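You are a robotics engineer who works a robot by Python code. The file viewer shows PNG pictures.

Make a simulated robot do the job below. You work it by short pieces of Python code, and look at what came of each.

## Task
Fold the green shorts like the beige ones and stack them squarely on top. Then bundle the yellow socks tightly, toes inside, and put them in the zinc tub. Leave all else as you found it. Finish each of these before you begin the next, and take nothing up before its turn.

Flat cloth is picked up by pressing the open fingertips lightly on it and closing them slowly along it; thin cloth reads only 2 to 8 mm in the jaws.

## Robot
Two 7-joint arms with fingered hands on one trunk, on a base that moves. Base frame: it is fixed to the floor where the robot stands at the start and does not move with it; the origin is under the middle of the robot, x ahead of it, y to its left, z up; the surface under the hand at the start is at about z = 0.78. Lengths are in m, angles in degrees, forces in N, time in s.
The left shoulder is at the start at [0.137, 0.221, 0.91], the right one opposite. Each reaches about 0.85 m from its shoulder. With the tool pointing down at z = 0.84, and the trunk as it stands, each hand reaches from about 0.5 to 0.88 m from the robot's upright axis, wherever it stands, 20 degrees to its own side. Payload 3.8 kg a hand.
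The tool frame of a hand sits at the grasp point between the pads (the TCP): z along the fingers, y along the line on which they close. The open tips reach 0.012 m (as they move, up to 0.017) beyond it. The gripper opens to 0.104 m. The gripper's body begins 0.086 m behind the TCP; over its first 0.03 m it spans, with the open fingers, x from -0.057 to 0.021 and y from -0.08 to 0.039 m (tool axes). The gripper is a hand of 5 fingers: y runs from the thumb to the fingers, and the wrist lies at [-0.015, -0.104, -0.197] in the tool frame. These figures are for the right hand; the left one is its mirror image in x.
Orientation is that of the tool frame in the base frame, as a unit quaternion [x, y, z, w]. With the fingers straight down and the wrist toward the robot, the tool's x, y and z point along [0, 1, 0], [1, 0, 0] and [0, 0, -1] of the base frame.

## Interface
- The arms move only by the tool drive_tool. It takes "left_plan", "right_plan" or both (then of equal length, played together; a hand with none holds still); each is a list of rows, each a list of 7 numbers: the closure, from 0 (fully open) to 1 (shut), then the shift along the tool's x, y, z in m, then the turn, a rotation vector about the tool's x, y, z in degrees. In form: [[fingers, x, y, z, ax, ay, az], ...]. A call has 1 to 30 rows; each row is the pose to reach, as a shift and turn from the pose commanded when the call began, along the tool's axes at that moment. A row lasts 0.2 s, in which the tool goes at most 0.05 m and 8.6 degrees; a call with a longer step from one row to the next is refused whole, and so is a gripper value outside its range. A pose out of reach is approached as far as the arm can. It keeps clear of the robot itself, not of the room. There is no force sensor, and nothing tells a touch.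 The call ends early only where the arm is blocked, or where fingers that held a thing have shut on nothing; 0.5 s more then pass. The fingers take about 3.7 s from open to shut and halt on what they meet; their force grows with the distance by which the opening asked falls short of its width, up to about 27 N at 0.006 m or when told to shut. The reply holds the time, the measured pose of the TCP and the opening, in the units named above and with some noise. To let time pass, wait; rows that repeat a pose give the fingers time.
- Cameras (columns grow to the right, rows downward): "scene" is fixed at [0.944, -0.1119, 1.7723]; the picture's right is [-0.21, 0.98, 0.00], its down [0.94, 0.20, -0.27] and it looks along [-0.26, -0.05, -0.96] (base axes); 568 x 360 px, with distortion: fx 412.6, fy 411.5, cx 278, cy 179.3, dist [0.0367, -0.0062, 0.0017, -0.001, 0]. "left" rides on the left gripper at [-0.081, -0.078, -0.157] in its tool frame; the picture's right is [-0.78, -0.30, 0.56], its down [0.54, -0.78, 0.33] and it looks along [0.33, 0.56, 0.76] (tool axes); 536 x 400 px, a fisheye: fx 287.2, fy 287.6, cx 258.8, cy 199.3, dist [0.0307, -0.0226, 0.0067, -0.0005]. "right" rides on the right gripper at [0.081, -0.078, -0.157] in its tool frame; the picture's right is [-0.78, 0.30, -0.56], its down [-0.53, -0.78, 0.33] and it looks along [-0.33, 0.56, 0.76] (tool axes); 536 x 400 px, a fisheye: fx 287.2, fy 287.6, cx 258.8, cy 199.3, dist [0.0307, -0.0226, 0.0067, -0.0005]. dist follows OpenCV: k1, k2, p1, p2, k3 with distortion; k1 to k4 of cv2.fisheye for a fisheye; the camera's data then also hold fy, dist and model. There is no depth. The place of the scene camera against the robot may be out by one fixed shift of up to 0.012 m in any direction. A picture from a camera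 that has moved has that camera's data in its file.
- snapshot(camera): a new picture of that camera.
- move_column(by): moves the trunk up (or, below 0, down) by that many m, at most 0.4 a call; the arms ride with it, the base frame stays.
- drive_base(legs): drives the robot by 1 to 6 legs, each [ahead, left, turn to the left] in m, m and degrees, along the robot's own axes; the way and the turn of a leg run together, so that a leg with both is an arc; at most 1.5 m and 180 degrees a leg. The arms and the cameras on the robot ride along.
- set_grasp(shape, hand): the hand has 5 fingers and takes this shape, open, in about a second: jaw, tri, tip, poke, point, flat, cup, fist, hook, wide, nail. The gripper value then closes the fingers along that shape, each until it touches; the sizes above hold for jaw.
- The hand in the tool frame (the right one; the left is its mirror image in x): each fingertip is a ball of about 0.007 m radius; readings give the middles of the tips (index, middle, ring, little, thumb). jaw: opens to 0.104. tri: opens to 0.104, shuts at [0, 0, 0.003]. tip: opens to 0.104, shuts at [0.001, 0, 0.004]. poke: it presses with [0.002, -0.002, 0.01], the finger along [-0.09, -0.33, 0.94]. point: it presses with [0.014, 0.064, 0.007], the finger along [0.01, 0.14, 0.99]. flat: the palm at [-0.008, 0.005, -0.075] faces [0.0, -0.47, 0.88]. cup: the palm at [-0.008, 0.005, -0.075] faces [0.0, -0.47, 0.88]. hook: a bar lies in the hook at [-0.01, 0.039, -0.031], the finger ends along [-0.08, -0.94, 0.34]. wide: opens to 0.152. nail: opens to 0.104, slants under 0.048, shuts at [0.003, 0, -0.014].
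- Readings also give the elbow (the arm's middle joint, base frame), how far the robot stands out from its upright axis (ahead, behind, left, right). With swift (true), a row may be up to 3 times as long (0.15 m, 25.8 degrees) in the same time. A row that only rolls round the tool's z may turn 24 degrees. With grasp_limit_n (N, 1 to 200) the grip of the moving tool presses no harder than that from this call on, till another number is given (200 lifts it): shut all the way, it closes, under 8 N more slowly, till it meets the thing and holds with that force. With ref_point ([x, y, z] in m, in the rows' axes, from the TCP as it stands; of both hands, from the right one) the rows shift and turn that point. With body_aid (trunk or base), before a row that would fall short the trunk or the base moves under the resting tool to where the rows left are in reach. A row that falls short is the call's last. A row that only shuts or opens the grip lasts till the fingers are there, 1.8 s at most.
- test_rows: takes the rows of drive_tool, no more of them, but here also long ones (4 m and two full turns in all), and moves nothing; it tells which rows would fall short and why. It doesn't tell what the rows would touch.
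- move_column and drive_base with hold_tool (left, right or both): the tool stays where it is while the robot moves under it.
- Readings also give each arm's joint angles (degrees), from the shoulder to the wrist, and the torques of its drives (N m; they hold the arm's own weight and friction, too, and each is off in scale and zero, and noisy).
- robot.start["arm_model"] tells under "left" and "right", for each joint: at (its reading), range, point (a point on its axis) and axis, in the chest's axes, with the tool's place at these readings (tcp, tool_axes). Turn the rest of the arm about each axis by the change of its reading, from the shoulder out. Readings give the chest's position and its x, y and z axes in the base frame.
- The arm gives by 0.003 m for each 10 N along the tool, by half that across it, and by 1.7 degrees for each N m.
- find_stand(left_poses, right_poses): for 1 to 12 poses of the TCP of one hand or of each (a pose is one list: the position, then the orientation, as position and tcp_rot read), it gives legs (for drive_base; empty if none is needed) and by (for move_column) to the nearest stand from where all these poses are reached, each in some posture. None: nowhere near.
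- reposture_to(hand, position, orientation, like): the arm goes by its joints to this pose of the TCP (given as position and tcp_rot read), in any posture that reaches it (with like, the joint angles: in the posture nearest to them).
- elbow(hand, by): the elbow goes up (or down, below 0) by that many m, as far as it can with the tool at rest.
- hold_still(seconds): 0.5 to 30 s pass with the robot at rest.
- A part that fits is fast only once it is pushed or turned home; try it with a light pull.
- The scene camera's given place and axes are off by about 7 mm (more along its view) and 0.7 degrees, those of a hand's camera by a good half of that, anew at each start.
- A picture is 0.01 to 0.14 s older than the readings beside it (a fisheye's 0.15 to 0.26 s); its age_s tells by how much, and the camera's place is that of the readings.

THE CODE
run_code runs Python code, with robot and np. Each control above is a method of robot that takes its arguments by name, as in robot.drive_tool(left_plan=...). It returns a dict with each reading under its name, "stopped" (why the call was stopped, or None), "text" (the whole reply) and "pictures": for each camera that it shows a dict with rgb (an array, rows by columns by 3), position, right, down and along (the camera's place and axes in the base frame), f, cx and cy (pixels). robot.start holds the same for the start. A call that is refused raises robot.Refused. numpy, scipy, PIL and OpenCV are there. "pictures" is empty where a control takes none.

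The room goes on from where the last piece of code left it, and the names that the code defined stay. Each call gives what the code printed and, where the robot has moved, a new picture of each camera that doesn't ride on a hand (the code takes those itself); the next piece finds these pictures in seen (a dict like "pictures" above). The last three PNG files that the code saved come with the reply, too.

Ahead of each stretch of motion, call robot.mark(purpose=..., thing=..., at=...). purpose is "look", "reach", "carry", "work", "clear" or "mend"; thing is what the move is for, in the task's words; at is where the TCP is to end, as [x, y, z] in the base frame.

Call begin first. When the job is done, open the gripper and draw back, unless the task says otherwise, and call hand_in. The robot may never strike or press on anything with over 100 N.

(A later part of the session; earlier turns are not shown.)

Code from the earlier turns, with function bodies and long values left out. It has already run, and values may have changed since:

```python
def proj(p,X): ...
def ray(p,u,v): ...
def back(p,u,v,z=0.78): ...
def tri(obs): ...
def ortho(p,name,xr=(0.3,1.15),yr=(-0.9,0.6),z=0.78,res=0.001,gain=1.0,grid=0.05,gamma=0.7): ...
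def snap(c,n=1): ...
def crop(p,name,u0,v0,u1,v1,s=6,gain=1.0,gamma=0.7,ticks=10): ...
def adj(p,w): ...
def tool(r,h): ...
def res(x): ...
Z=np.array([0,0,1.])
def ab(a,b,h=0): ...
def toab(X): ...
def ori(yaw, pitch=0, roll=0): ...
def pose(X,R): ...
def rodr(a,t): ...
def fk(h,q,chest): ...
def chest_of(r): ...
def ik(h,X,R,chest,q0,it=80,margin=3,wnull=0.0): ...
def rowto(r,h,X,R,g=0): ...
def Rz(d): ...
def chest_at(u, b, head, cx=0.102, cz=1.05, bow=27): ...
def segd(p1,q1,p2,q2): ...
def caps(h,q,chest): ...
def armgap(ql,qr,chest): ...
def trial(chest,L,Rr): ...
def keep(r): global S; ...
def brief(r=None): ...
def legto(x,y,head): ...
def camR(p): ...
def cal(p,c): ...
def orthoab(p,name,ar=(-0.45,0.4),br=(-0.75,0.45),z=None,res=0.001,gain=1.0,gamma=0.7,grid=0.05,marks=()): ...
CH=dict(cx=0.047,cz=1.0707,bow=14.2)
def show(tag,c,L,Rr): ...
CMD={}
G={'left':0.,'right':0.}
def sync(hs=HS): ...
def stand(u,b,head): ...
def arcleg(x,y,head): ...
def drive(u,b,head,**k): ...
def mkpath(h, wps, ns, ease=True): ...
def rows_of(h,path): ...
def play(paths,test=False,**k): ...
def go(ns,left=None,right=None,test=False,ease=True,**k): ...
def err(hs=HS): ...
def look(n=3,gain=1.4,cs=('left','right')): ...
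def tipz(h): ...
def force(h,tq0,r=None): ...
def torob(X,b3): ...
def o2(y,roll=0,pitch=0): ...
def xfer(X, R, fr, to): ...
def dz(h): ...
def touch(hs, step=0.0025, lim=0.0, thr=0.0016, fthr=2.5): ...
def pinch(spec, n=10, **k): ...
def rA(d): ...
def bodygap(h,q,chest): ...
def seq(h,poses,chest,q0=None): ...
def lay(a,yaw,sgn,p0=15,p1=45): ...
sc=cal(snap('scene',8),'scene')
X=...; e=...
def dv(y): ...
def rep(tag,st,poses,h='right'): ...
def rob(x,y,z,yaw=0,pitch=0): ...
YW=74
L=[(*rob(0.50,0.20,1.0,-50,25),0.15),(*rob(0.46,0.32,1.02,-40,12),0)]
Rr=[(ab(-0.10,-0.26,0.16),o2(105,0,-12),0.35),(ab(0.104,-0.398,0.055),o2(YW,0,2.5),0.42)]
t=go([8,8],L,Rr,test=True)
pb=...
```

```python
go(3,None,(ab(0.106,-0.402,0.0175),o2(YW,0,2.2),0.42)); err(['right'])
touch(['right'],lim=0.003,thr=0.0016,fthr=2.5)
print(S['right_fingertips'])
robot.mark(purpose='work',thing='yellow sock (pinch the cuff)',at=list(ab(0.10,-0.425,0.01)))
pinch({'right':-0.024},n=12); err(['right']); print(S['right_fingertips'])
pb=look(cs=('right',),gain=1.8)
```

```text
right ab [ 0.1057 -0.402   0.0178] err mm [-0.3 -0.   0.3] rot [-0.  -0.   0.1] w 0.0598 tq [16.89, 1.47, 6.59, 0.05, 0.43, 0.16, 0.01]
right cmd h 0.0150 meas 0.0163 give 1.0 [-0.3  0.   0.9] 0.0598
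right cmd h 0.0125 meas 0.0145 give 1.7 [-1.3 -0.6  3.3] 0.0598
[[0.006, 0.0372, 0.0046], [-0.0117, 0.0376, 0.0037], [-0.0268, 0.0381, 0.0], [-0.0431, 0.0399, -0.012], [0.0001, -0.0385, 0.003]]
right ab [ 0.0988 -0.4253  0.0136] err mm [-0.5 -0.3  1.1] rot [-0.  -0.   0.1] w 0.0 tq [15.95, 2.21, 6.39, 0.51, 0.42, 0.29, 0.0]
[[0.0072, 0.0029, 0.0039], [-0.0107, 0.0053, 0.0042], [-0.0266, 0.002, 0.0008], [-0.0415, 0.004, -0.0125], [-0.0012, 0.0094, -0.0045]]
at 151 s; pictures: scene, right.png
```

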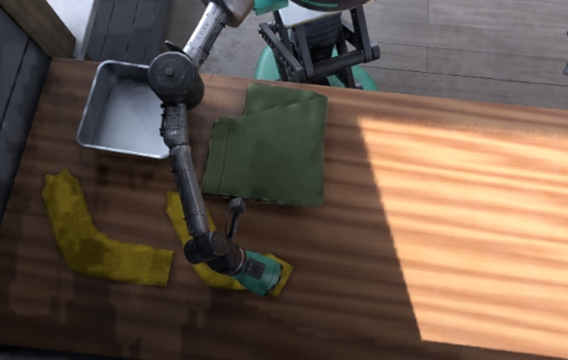

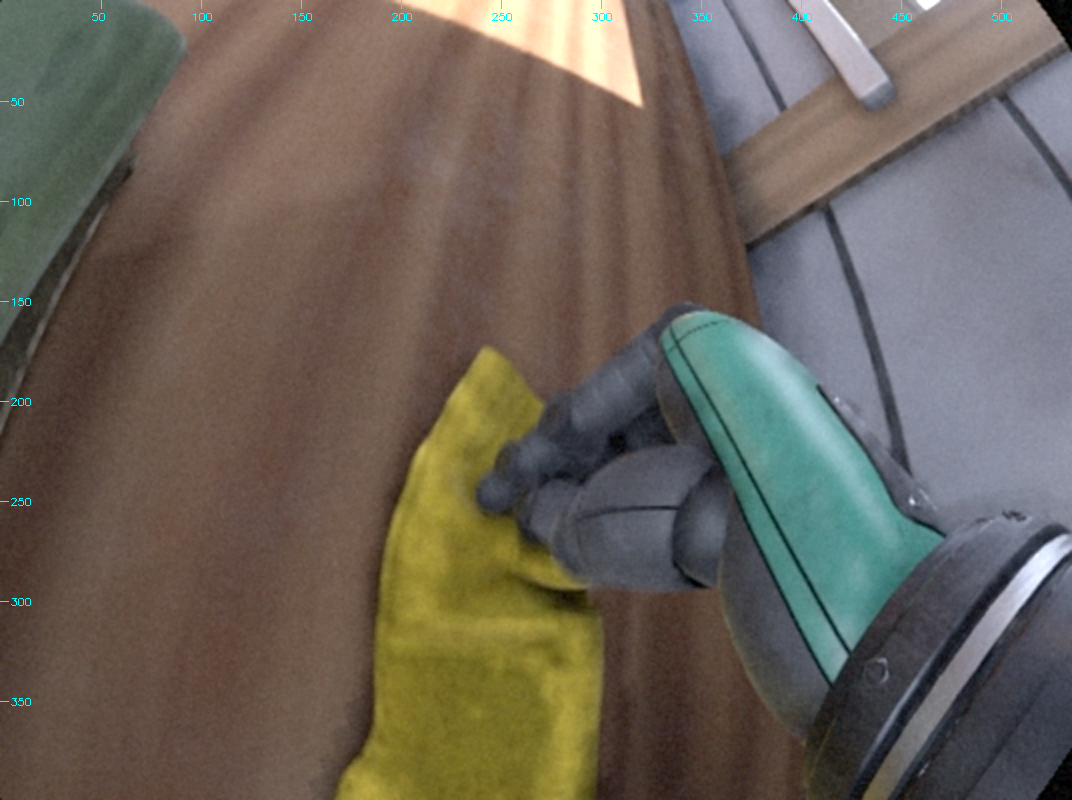

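```python
pr=snap('right',6); crop(pr,'a.png',170,160,340,340,s=6,gain=2.0)
go(3,None,(CMD['right'][0]+0.03*Z,None,1)); err(['right']); print(S['right_fingertips'])
pr=snap('right',6); crop(pr,'b.png',150,140,340,400,s=4,gain=2.0)
```

```text
STOPPED stopped in row 1 (right hand): the held thing left the tool; the commanded pose is now the measured one
clock: 156.2
left_position: [0.3347, 0.3633, 1.0197]
left_tcp_rot: [0.751, 0.652, 0.067, 0.081]
left_grip_width: 0.0992
left_shape: jaw
left_fingertips: [[-0.0066, 0.0577, 0.0026], [0.0118, 0.0589, 0.0039], [0.028, 0.0589, -0.0002], [0.0433, 0.0564, -0.0188], [0.0002, -0.0598, 0.0019]]
left_joint angles: [57.4, 108.5, -28.3, 118.5, 130.0, -52.4, -26.6]
left_joint torques: [5.85, 7.41, 7.45, -1.65, 0.44, 0.89, 0.04]
left_elbow: [-0.115, 0.2989, 1.1381]
right_position: [0.8775, -0.1482, 0.7964]
right_tcp_rot: [0.089, 0.996, 0.019, 0.002]
right_grip_width: 0.0
right_shape: jaw
right_fingertips: [[0.0066, -0.0001, 0.0029], [-0.0115, -0.0005, 0.004], [-0.0273, 0.0002, -0.0003], [-0.0421, 0.002, -0.0122], [-0.0028, 0.012, -0.0039]]
right_joint angles: [91.9, 55.8, -82.2, 52.9, 120.0, -61.6, -61.8]
right_joint torques: [16.2, 2.61, 6.9, 0.53, 0.4, 0.26, 0.01]
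right_elbow: [0.5719, -0.3909, 1.0261]
right joints allow a turn about the tool's z of: [170.0, -20.0]
trunk travel left (down, up): [-0.15, 0.307]
robot x, y, heading: [0.1132, -0.1508, 31.9]
stands out: [0.71, 0.37, 0.57, 0.55]
chest position: [0.1472, -0.1291, 1.0714]
chest axes: [[0.825, 0.51, -0.2433], [-0.5258, 0.8506, 0.0], [0.207, 0.128, 0.9699]]
stopped in row 1 (right hand): the held thing left the tool; the commanded pose is now the measured one
right ab [ 0.0991 -0.4251  0.0194] err mm [0. 0. 0.] rot [0. 0. 0.] w 0.0 tq [16.2, 2.61, 6.9, 0.53, 0.4, 0.26, 0.01]
[[0.0066, -0.0001, 0.0029], [-0.0115, -0.0005, 0.004], [-0.0273, 0.0002, -0.0003], [-0.0421, 0.002, -0.0122], [-0.0028, 0.012, -0.0039]]
at 159 s; pictures: scene, a.png, b.png
```

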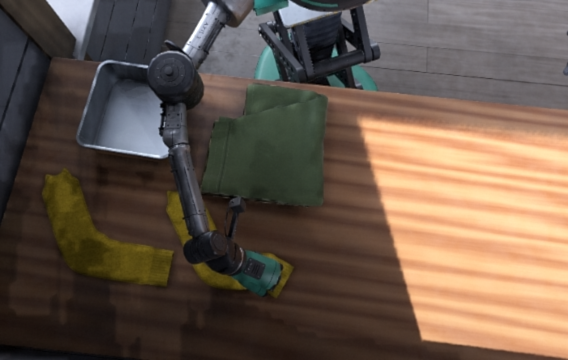

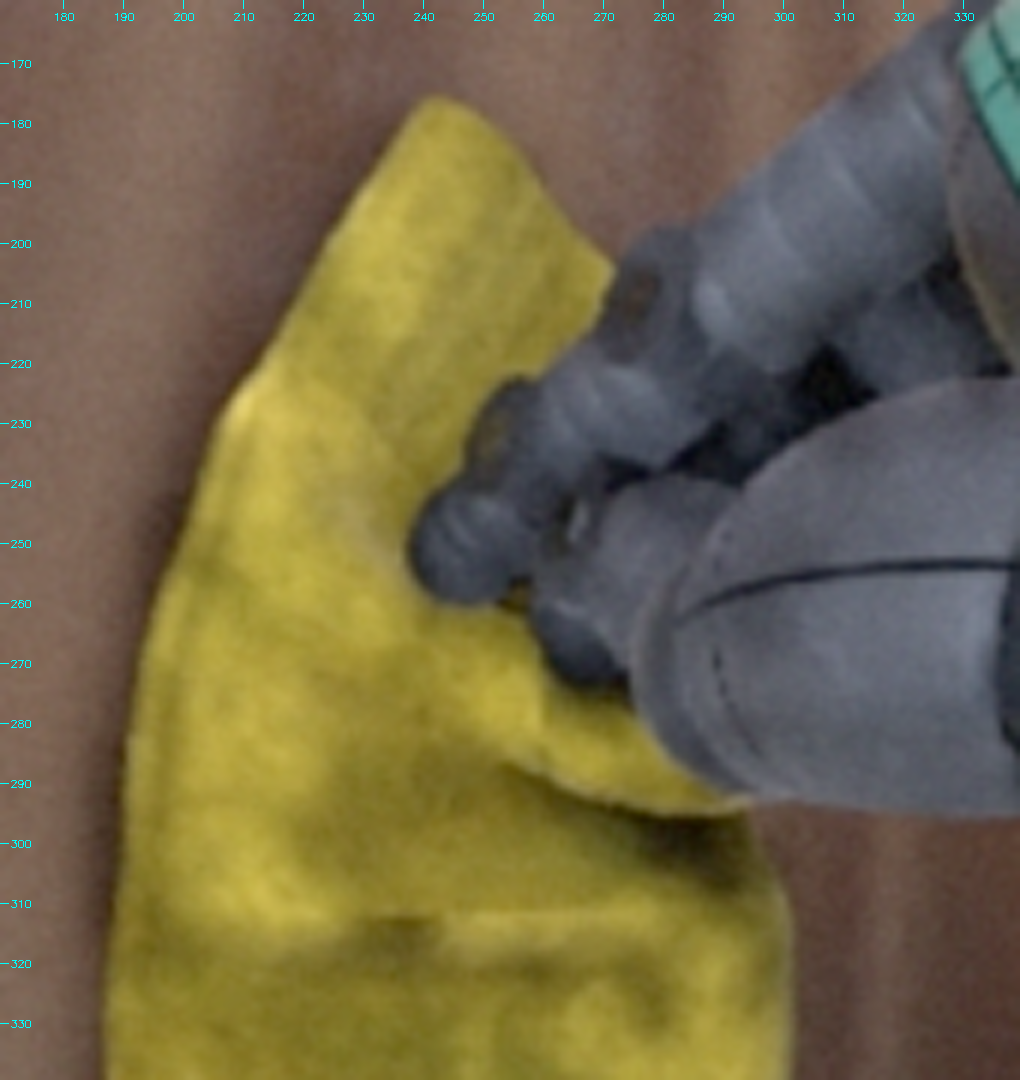

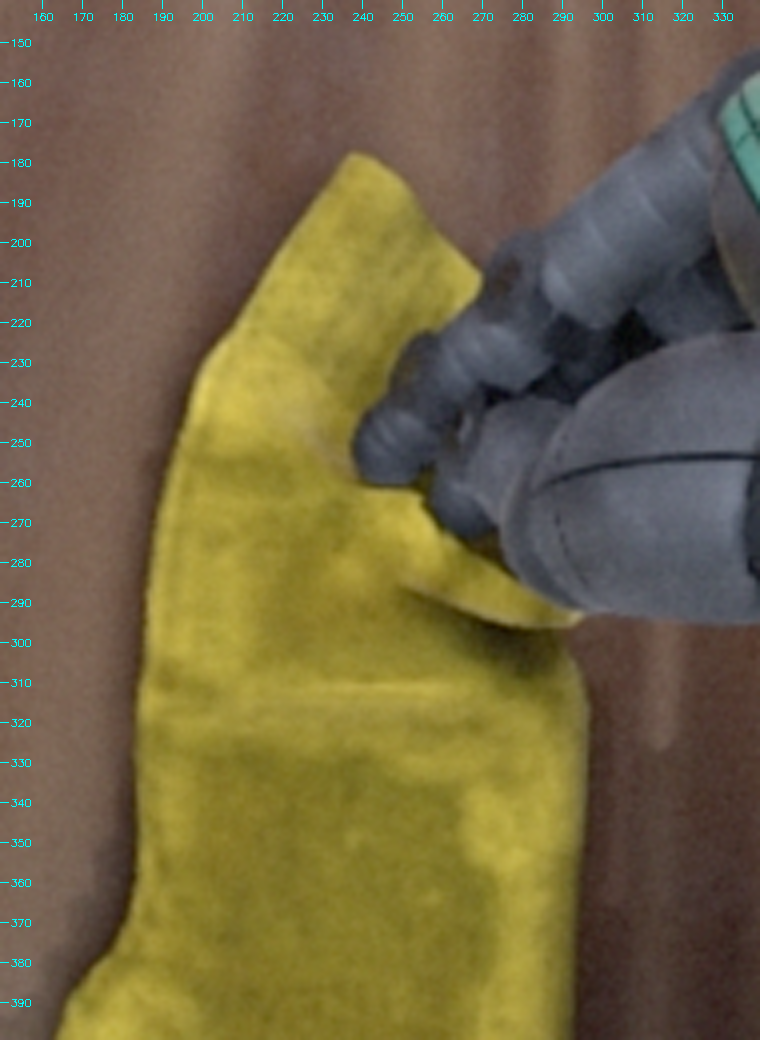

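```python
robot.mark(purpose='mend',thing='yellow sock (pinch the cuff anew)',at=list(ab(0.108,-0.43,0.01)))
G['right']=1
go([3,12],None,[(ab(0.10,-0.427,0.028),o2(YW,0,2),0.85),(ab(0.106,-0.432,0.026),o2(YW,0,2),0.2)],ease=False); err(['right']); print(S['right_fingertips'])
pb=look(cs=('right',),gain=1.8)
def tipsab(h):
    X,R=tool(S,h); return [toab(X+R.apply(t)) for t in S[h+'_fingertips']]
_=orthoab(pb['right'],'a.png',ar=(0.0,0.25),br=(-0.6,-0.28),res=0.0004,z=0.779,gain=1.8,marks=tipsab('right'))
```

```text
right ab [ 0.1064 -0.4321  0.0261] err mm [ 0.4 -0.1  0.1] rot [ 0.2 -0.1  0.1] w 0.0815 tq [16.05, 2.12, 6.57, 0.36, 0.48, 0.3, -0.03]
[[0.0064, 0.0479, 0.0045], [-0.0111, 0.0483, 0.0036], [-0.0278, 0.0498, 0.0001], [-0.0424, 0.0473, -0.0142], [0.0003, -0.0504, 0.0027]]
at 166 s; pictures: scene, right.png, a.png
```

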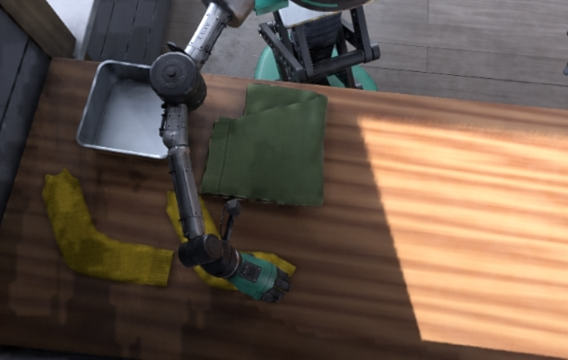

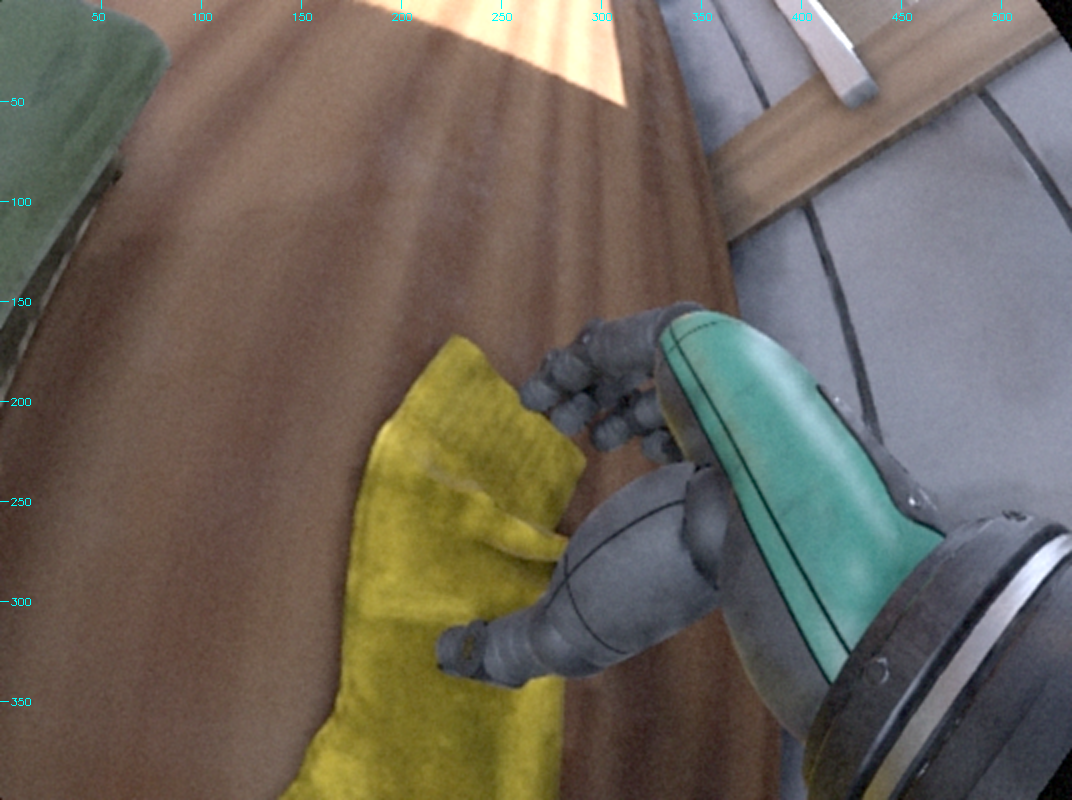

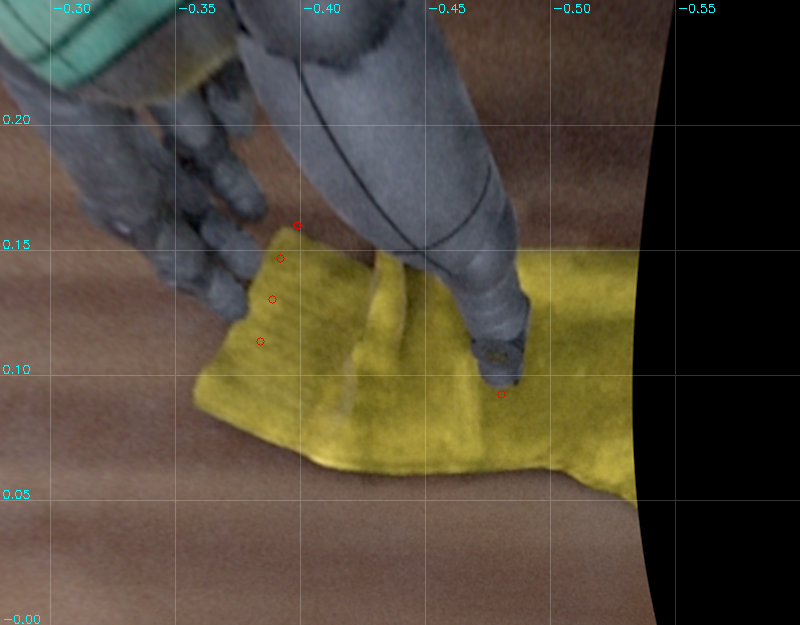

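```python
go(3,None,(ab(0.108,-0.436,0.0135),o2(YW,0,1.8),0.2)); err(['right'])
T0={'right':[16.05,2.12,6.57,0.36,0.48,0.3,-0.03]}
go(2,None,(ab(0.108,-0.436,0.009),None,0.2)); err(['right']); print(force('right',T0['right']),S['right_fingertips'])
pinch({'right':-0.005},n=17,grasp_limit_n=10); err(['right']); print(force('right',T0['right']),S['right_fingertips'])
pb=look(cs=('right',),gain=1.8)
```

```text
right ab [ 0.1085 -0.436   0.0136] err mm [0.5 0.  0.1] rot [-0.2 -0.2  0.1] w 0.0815 tq [14.69, 2.28, 5.25, -0.24, 0.12, 0.11, -0.04]
right ab [ 0.1079 -0.4355  0.0129] err mm [-0.2  0.5  3.9] rot [-0.4 -0.1 -0. ] w 0.0815 tq [11.72, 2.69, 4.39, -0.6, -0.03, 0.08, -0.1]
[-0.   0.8  6.4] [[0.0064, 0.0479, 0.0045], [-0.0111, 0.0483, 0.0036], [-0.0278, 0.0498, 0.0001], [-0.0417, 0.0469, -0.0147], [0.0001, -0.0498, 0.0033]]
right ab [ 0.1073 -0.4403  0.0118] err mm [0.6 0.5 2.8] rot [ 0.3 -0.2  0.1] w 0.0124 tq [11.76, 2.4, 4.07, -0.46, -0.26, -0.17, -0.07]
[0.8 1.2 6.6] [[0.006, 0.0129, 0.0028], [-0.0107, 0.013, 0.003], [-0.0262, 0.0102, 0.0009], [-0.0436, 0.0104, -0.0119], [0.0006, -0.0033, 0.0002]]
at 175 s; pictures: scene, right.png
```

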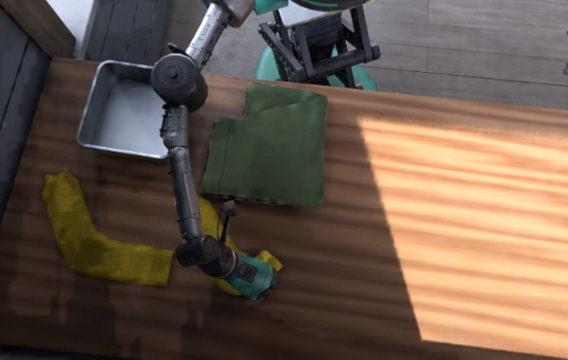

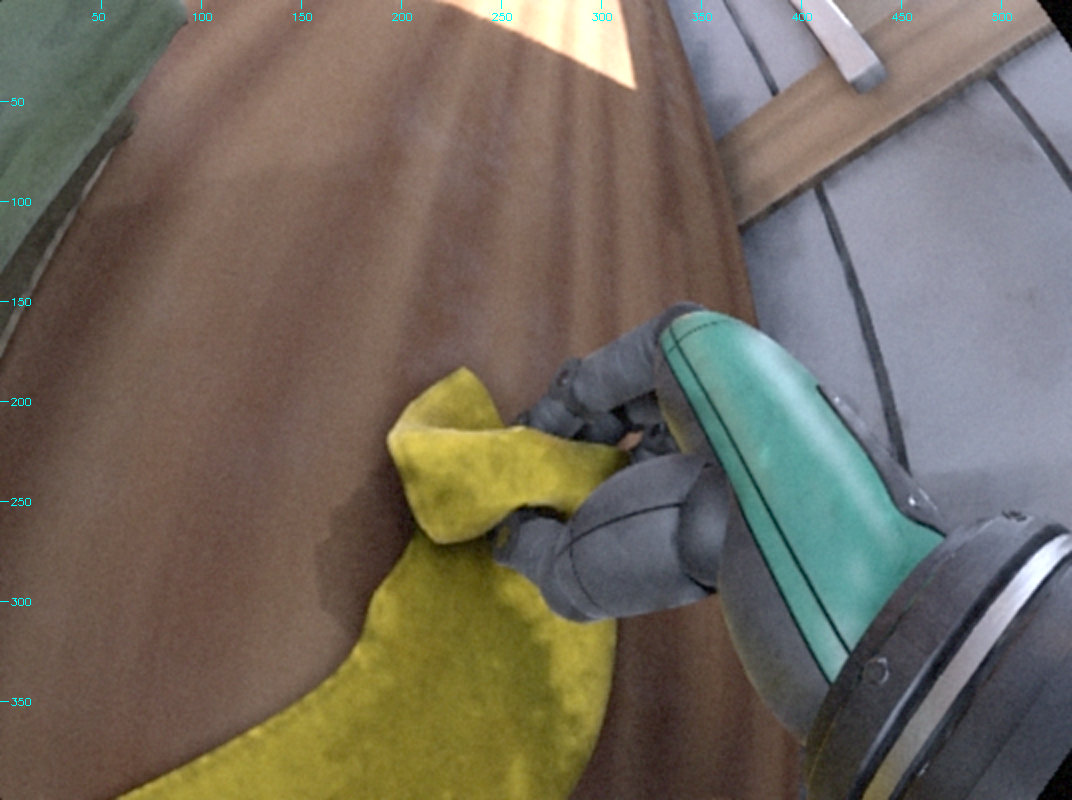

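```python
robot.mark(purpose='carry',thing='yellow sock (left one)',at=list(ab(-0.03,-0.55,0.39)))
W=[(ab(0.07,-0.51,0.15),o2(YW,0,8),1),(ab(0.01,-0.58,0.30),o2(YW,0,16),1),(ab(-0.03,-0.55,0.39),o2(YW,0,20),1)]
t=go([6,6,4],None,W,test=True)
if 'every row' in t:
    go([6,6,4],None,W); err(['right'])
    pb=look(cs=('right','scene'),gain=1.6,n=1)
```

```text
right max step 0.0394 1.7
every row is in reach
right fingertips at the last pose, as now bent (base frame): [[0.758, -0.272, 1.168], [0.775, -0.274, 1.168], [0.79, -0.281, 1.169], [0.805, -0.287, 1.182], [0.76, -0.289, 1.165]]
right ab [-0.0308 -0.55    0.3896] err mm [-0.8 -0.  -0.4] rot [-0.2  0.1  0.2] w 0.0121 tq [8.32, -4.04, 6.25, 0.8, 0.61, 0.87, -0.03]
at 180 s; pictures: scene, right.png, scene.png
```

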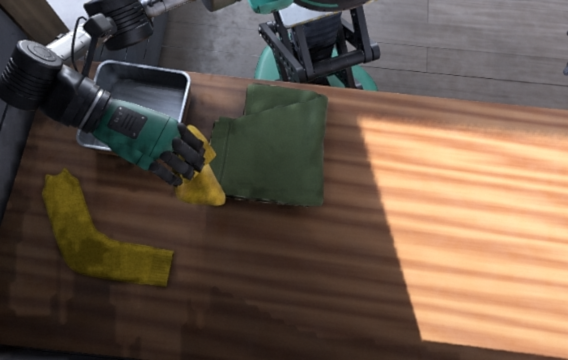

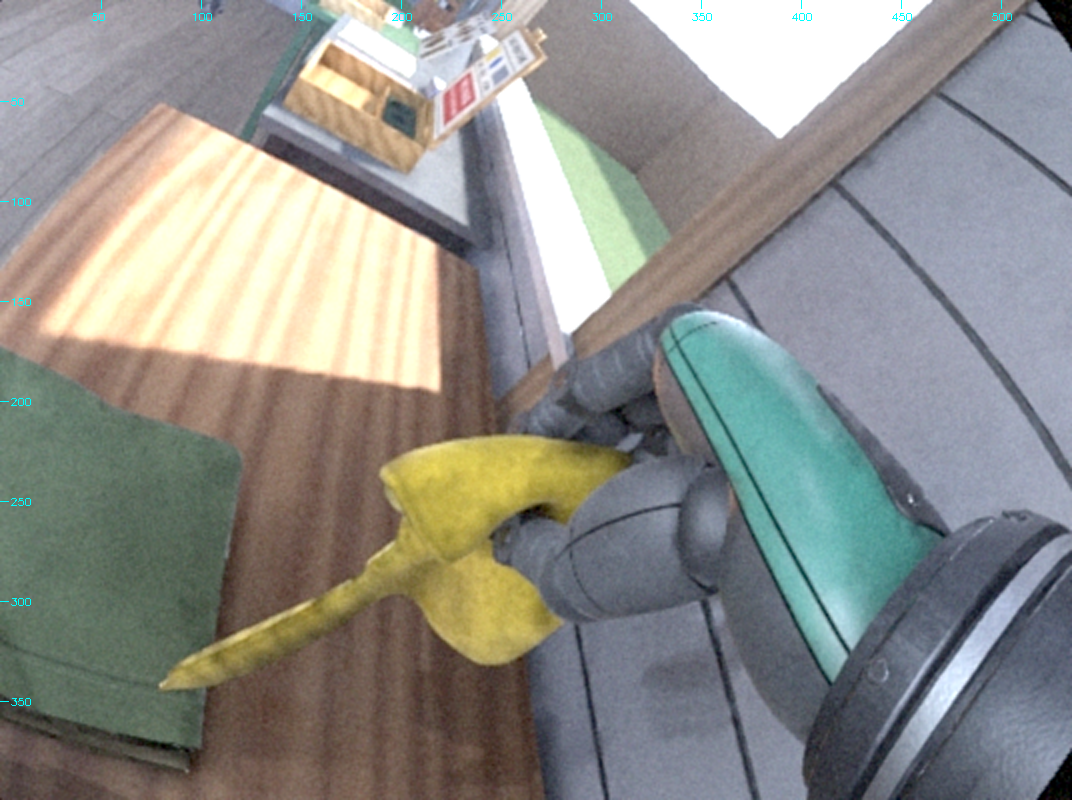

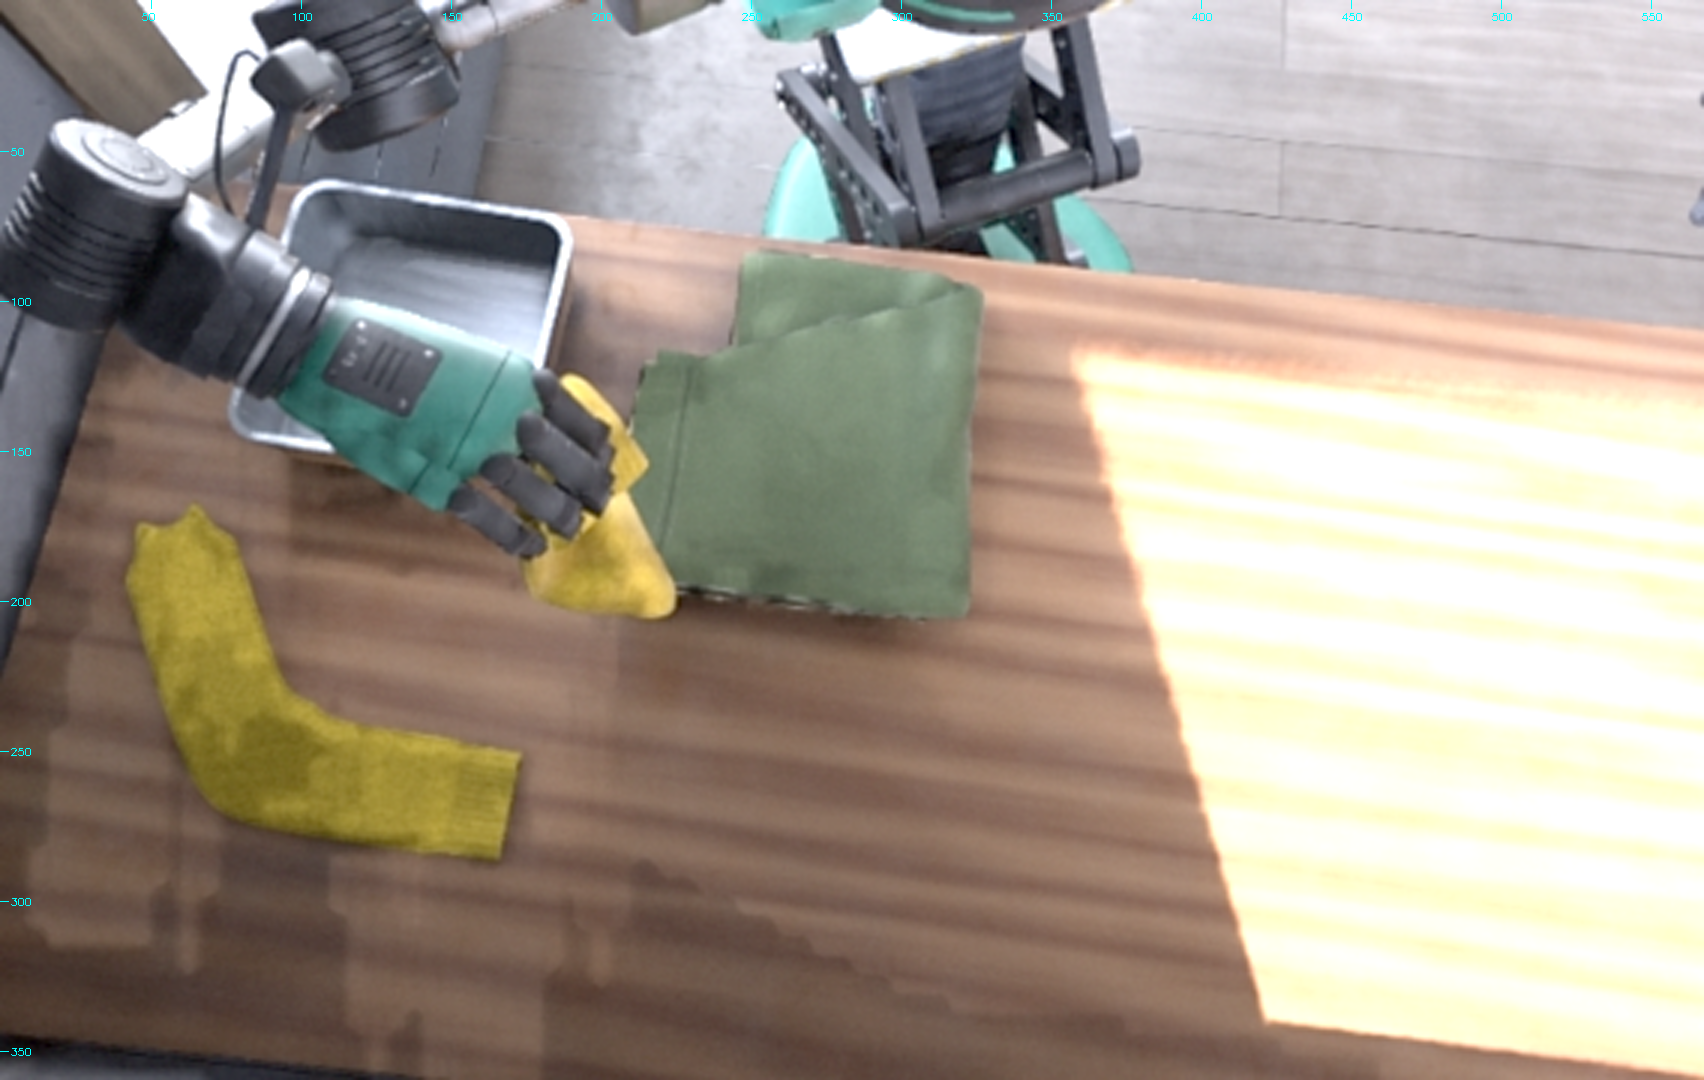

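```python
robot.mark(purpose='carry',thing='yellow sock (left one)',at=list(ab(-0.12,0.13,0.016)))
drive(0.03,0.0,22); brief()
YL=68
W=[(ab(-0.23,-0.15,0.335),o2(YL,0,18),1),(ab(-0.235,-0.115,0.27),o2(YL,0,14),1),(ab(-0.185,0.0,0.15),o2(YL,0,8),1)]
t=go([5,3,6],None,W,test=True)
if 'every row' in t:
    go([5,3,6],None,W); err(['right'])
    pb=look(cs=('right',),gain=1.2,n=2); sc=cal(snap('scene',3),'scene'); _=orthoab(sc,'c.png',gain=1.0,ar=(-0.42,0.1),br=(-0.35,0.33),res=0.0006,z=0.78)
```

```text
left [0.276, 0.6878, 1.0205] ab [-0.4164  0.4665  0.2435] w 0.0992 q [57.4, 108.5, -28.3, 118.5, 130.0, -52.4, -26.6] elb [-0.177, 0.663, 1.1369]
right [0.6485, 0.0055, 1.1661] ab [-0.1135 -0.2495  0.3891] w 0.0121 q [123.1, 79.6, -64.3, 70.5, 124.0, -94.6, -40.6] elb [0.3749, -0.185, 1.1002]
base [0.0145, 0.1943, 27.2] chest [0.0487, 0.2122, 1.0713] [0.8642, 0.4408, -0.2428] t 182.7 [0.54, 0.38, 0.57, 0.64]
right max step 0.035 1.7
every row is in reach
right fingertips at the last pose, as now bent (base frame): [[0.55, 0.262, 0.926], [0.566, 0.257, 0.926], [0.581, 0.25, 0.928], [0.596, 0.245, 0.941], [0.55, 0.245, 0.927]]
right ab [-0.1849  0.0027  0.1502] err mm [-0.2  2.7  0.2] rot [-0.1  0.  -0.1] w 0.0121 tq [10.63, -0.23, 7.77, -0.68, 0.0, 0.76, 0.06]
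at 187 s; pictures: scene, right.png, c.png
```

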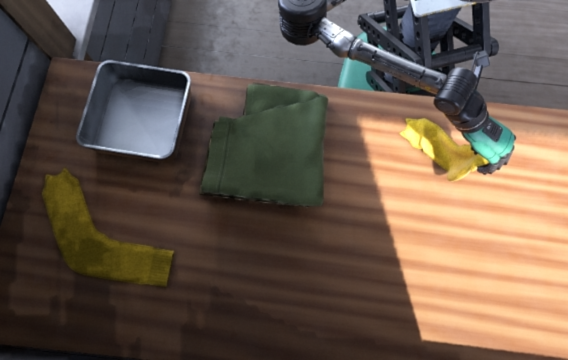

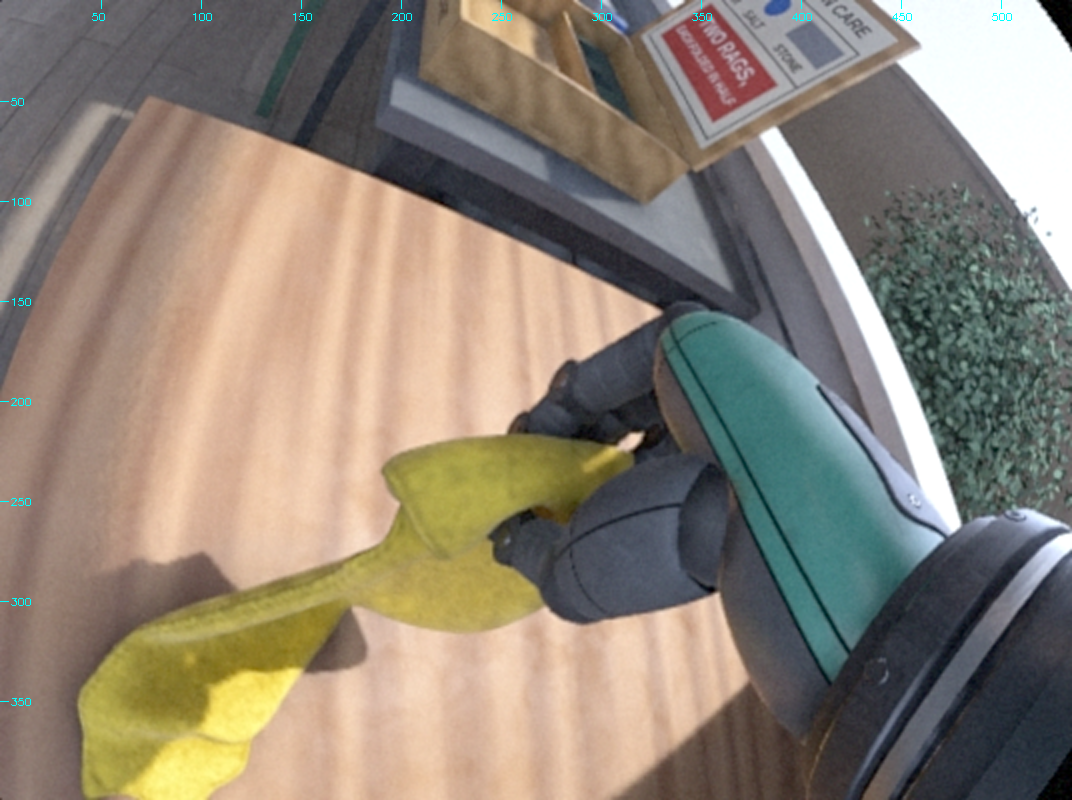

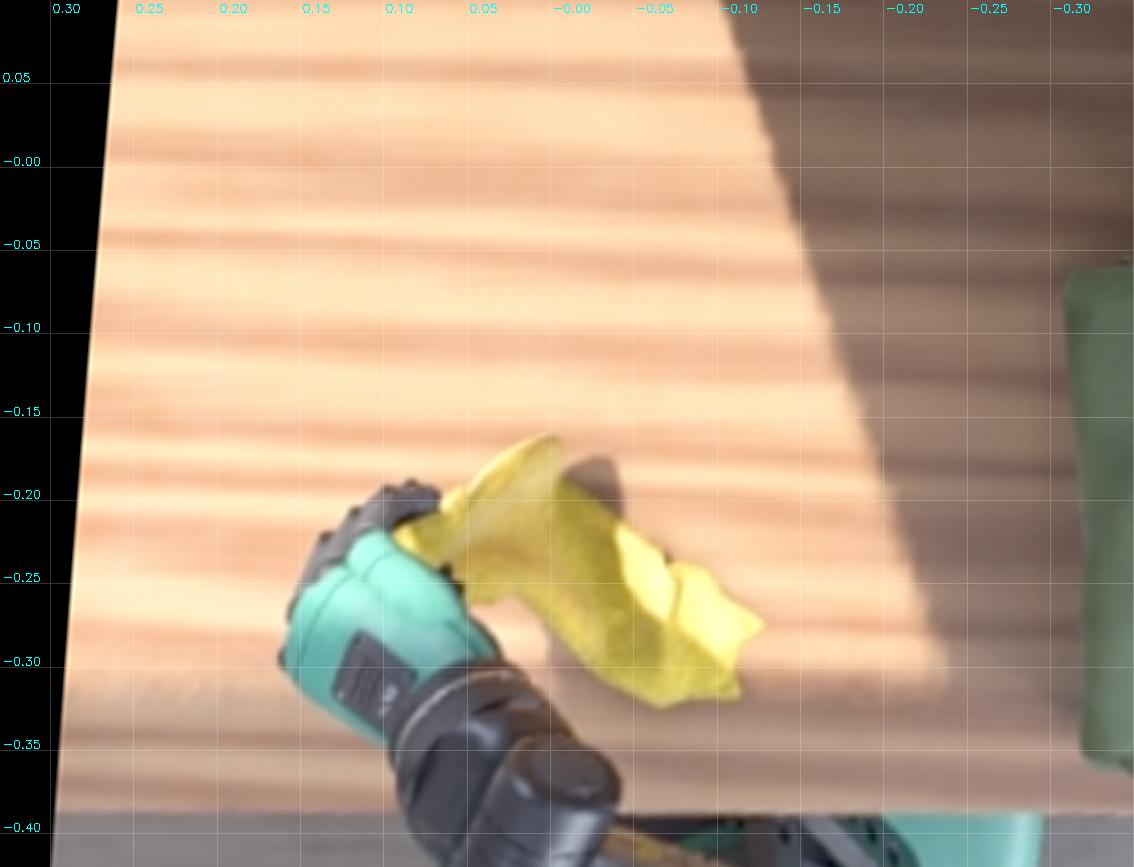

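```python
W=[(ab(-0.145,0.085,0.075),o2(72,0,4),1),(ab(-0.115,0.14,0.02),o2(76,0,2),1)]
t=go([5,5],None,W,test=True)
if 'every row' in t:
    go([5,5],None,W); err(['right'])
    pb=look(cs=('right',),gain=1.0,n=2); sc=cal(snap('scene',3),'scene'); _=orthoab(sc,'c.png',gain=1.0,ar=(-0.42,0.1),br=(-0.35,0.33),res=0.0006,z=0.78)
```

```text
right max step 0.0272 1.4
every row is in reach
right fingertips at the last pose, as now bent (base frame): [[0.604, 0.408, 0.795], [0.62, 0.405, 0.795], [0.636, 0.4, 0.797], [0.652, 0.399, 0.81], [0.606, 0.391, 0.797]]
right ab [-0.1147  0.1415  0.0208] err mm [0.1 1.5 0.8] rot [-0.1 -0.2 -0.1] w 0.0121 tq [16.69, 1.25, 8.48, 0.54, 0.11, 0.69, -0.08]
at 190 s; pictures: scene, right.png, c.png
```

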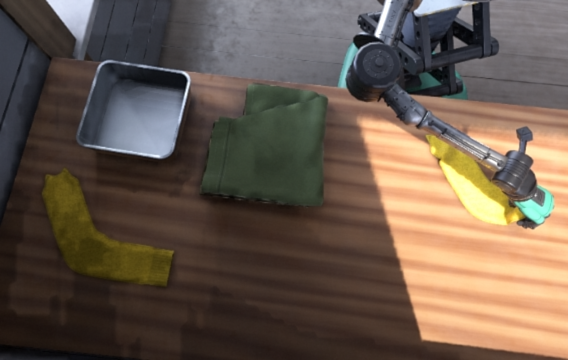

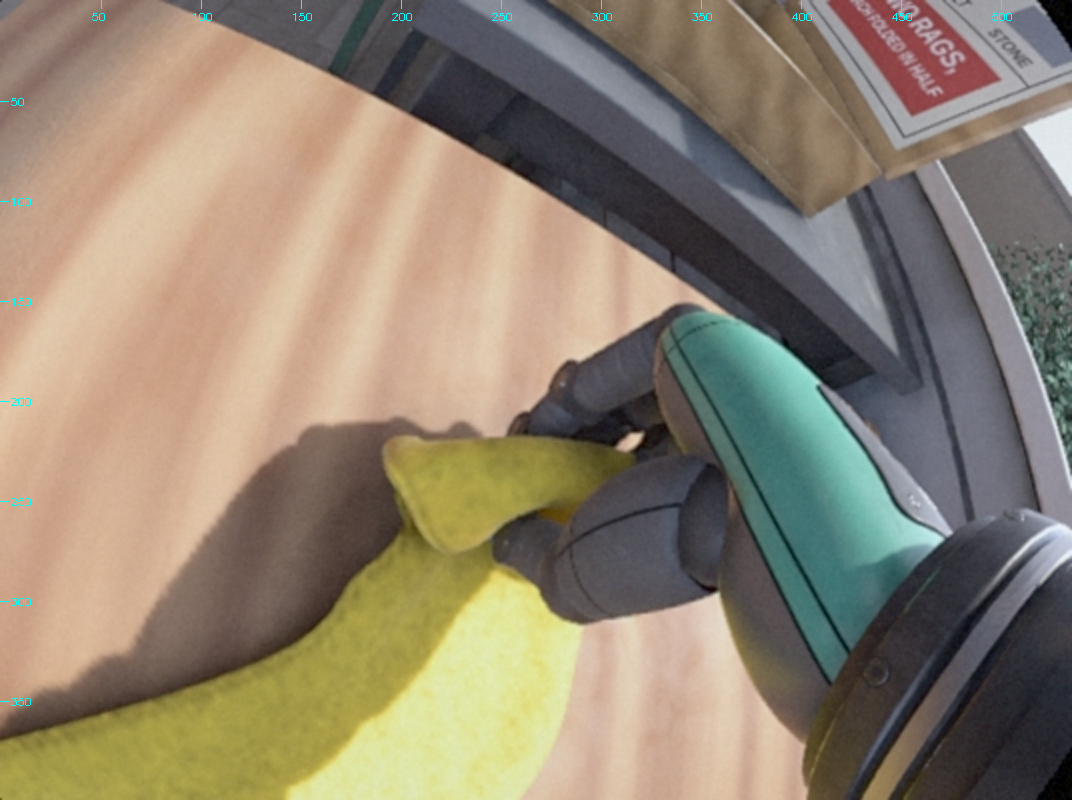

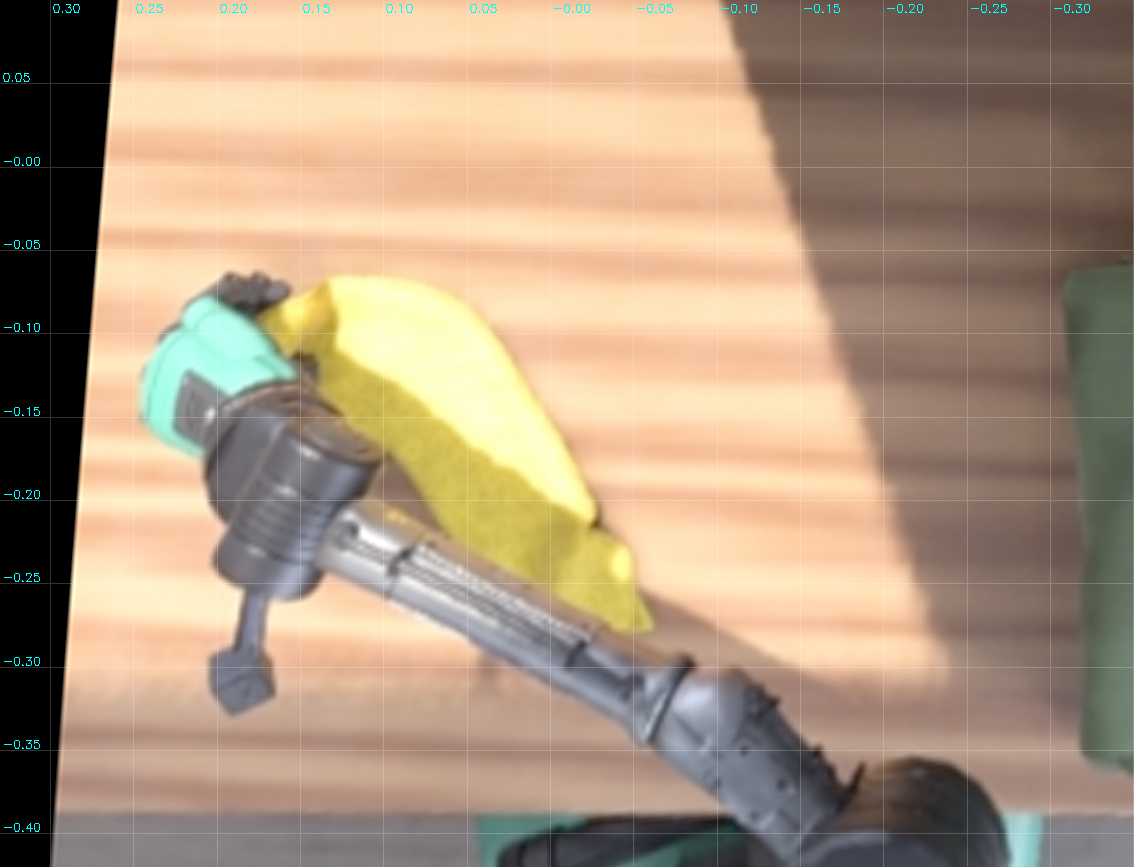

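```python
robot.mark(purpose='clear',thing='yellow sock (left one)',at=list(ab(-0.11,0.2,0.09)))
X=ab(-0.115,0.14,0.0125); d=dv(90)
W=[(X,o2(80,0,0),1),(ab(-0.115,0.185,0.012),o2(88,0,-2),0.15)]
go([2,16],None,W,ease=False); err(['right'])
pb=look(cs=('right',),gain=1.0,n=2)
```

```text
right ab [-0.1158  0.1863  0.0131] err mm [-0.9  1.2  1.1] rot [-0.1 -0.1 -0.1] w 0.0883 tq [17.45, 0.08, 6.88, 0.61, 0.08, 0.53, 0.02]
at 195 s; pictures: scene, right.png
```

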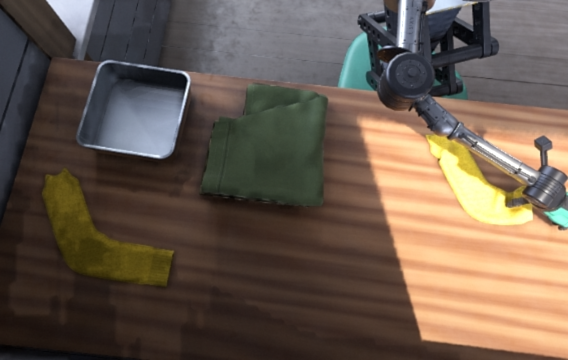

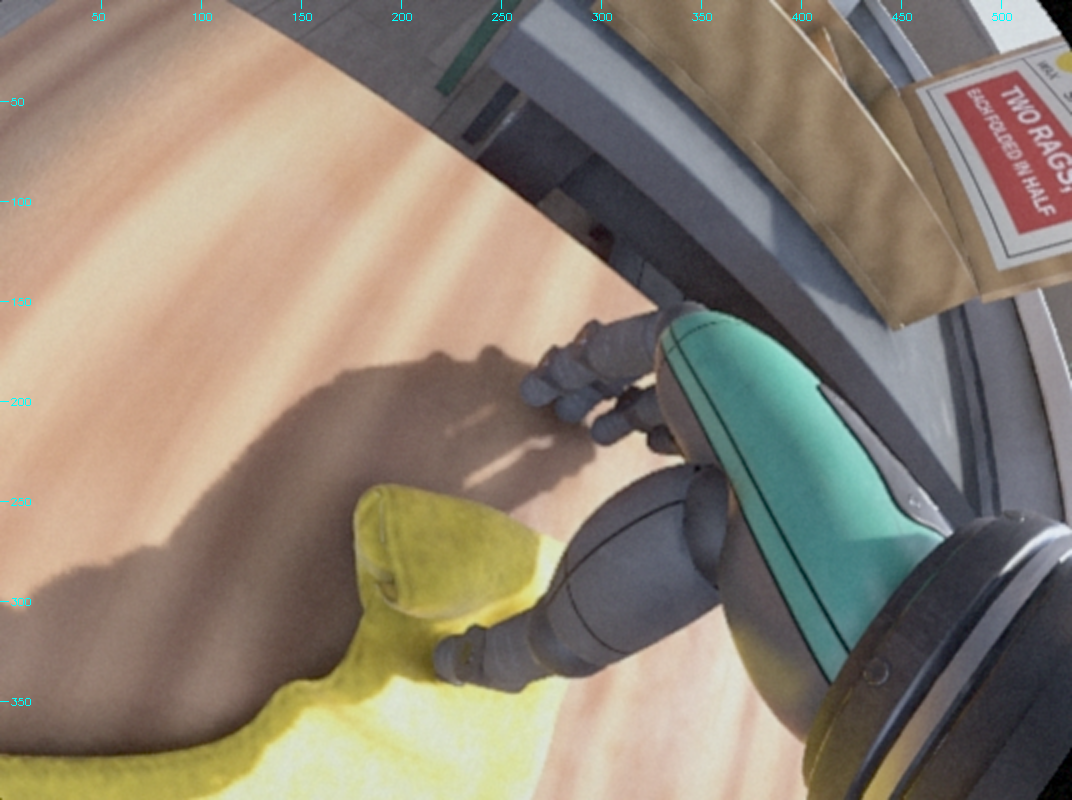

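```python
robot.mark(purpose='reach',thing='yellow sock (right one), cuff',at=list(ab(0.116,-0.705,0.05)))
STB=(0.105,-0.56,30); now=S['robot x, y, heading']
pre=xfer(ab(0.07,-0.66,0.14),o2(YW,0,2),stand(*STB),now); print(toab(pre[0]))
W=[(ab(-0.11,0.18,0.08),o2(86,0,0),0.15),(*pre,0.27)]
t=go([3,9],None,W,test=True)
if 'every row' in t:
    go([3,9],None,W); 
    sc=cal(snap('scene',3),'scene'); _=orthoab(sc,'c.png',gain=0.9,ar=(-0.42,0.1),br=(-0.35,0.33),res=0.0006,z=0.78)
    drive(*STB)
    go(4,None,(ab(0.116,-0.705,0.05),o2(YW,0,2),0.27)); err(['right']); brief()
    pb=look(cs=('right',),gain=1.8); _=orthoab(pb['right'],'a.png',ar=(0.0,0.25),br=(-0.9,-0.58),res=0.0004,z=0.779,gain=1.8,marks=tipsab('right'))
```

```text
[-0.0241 -0.2041  0.14  ]
right max step 0.0642 2.8
every row is in reach
right fingertips at the last pose, as now bent (base frame): [[0.743, 0.112, 0.916], [0.76, 0.109, 0.917], [0.775, 0.102, 0.919], [0.79, 0.096, 0.936], [0.716, 0.012, 0.913]]
Traceback (most recent call last):
  File "code59", line 8, in <module>
    go([3,9],None,W);
    ~~^^^^^^^^^^^^^^
  File "code13", line 50, in go
    return play(P,test,**k)
  File "code13", line 42, in play
    r=keep(robot.drive_tool(**{h+'_plan':rows_of(h,p) for h,p in seg.items()},**k))
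           ~~~~~~~~~~~~~~~~^^^^^^^^^^^^^^^^^^^^^^^^^^^^^^^^^^^^^^^^^^^^^^^^^^^^^^^
Refused: row 8 steps farther than a row can; nothing moved
at 195 s; pictures: scene
```

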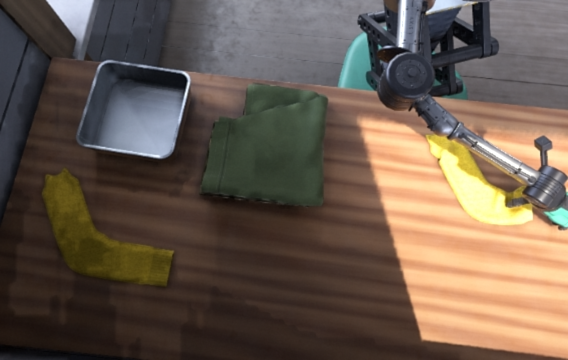

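```python
go([3,13],None,W)
sc=cal(snap('scene',3),'scene'); SCA=sc; _=orthoab(sc,'c.png',gain=0.8,gamma=1.0,ar=(-0.42,0.1),br=(-0.35,0.33),res=0.0006,z=0.78)
drive(*STB)
go(4,None,(ab(0.116,-0.705,0.05),o2(YW,0,2),0.27)); err(['right']); brief()
pb=look(cs=('right',),gain=1.8); _=orthoab(pb['right'],'a.png',ar=(0.0,0.25),br=(-0.9,-0.58),res=0.0004,z=0.779,gain=1.8,marks=tipsab('right'))
```

```text
right ab [ 0.1153 -0.7046  0.0498] err mm [-0.7  0.3 -0.2] rot [-0.2 -0.1 -0.1] w 0.076 tq [14.27, 2.77, 6.1, 0.52, 0.46, 0.25, 0.06]
left [0.3274, 0.1633, 1.0196] ab [-0.4174 -0.0605  0.2426] w 0.0992 q [57.3, 108.5, -28.4, 118.5, 129.9, -52.3, -26.7] elb [-0.1181, 0.0751, 1.138]
right [0.9214, -0.4247, 0.8268] ab [ 0.1153 -0.7046  0.0498] w 0.076 q [91.4, 62.7, -75.8, 46.6, 119.5, -70.9, -68.2] elb [0.595, -0.611, 1.0351]
base [0.1342, -0.3616, 35.0] chest [0.1674, -0.3393, 1.0721] [0.7957, 0.5552, -0.2423] t 204.4 [0.68, 0.37, 0.57, 0.65]
at 204 s; pictures: scene, c.png, right.png, a.png
```

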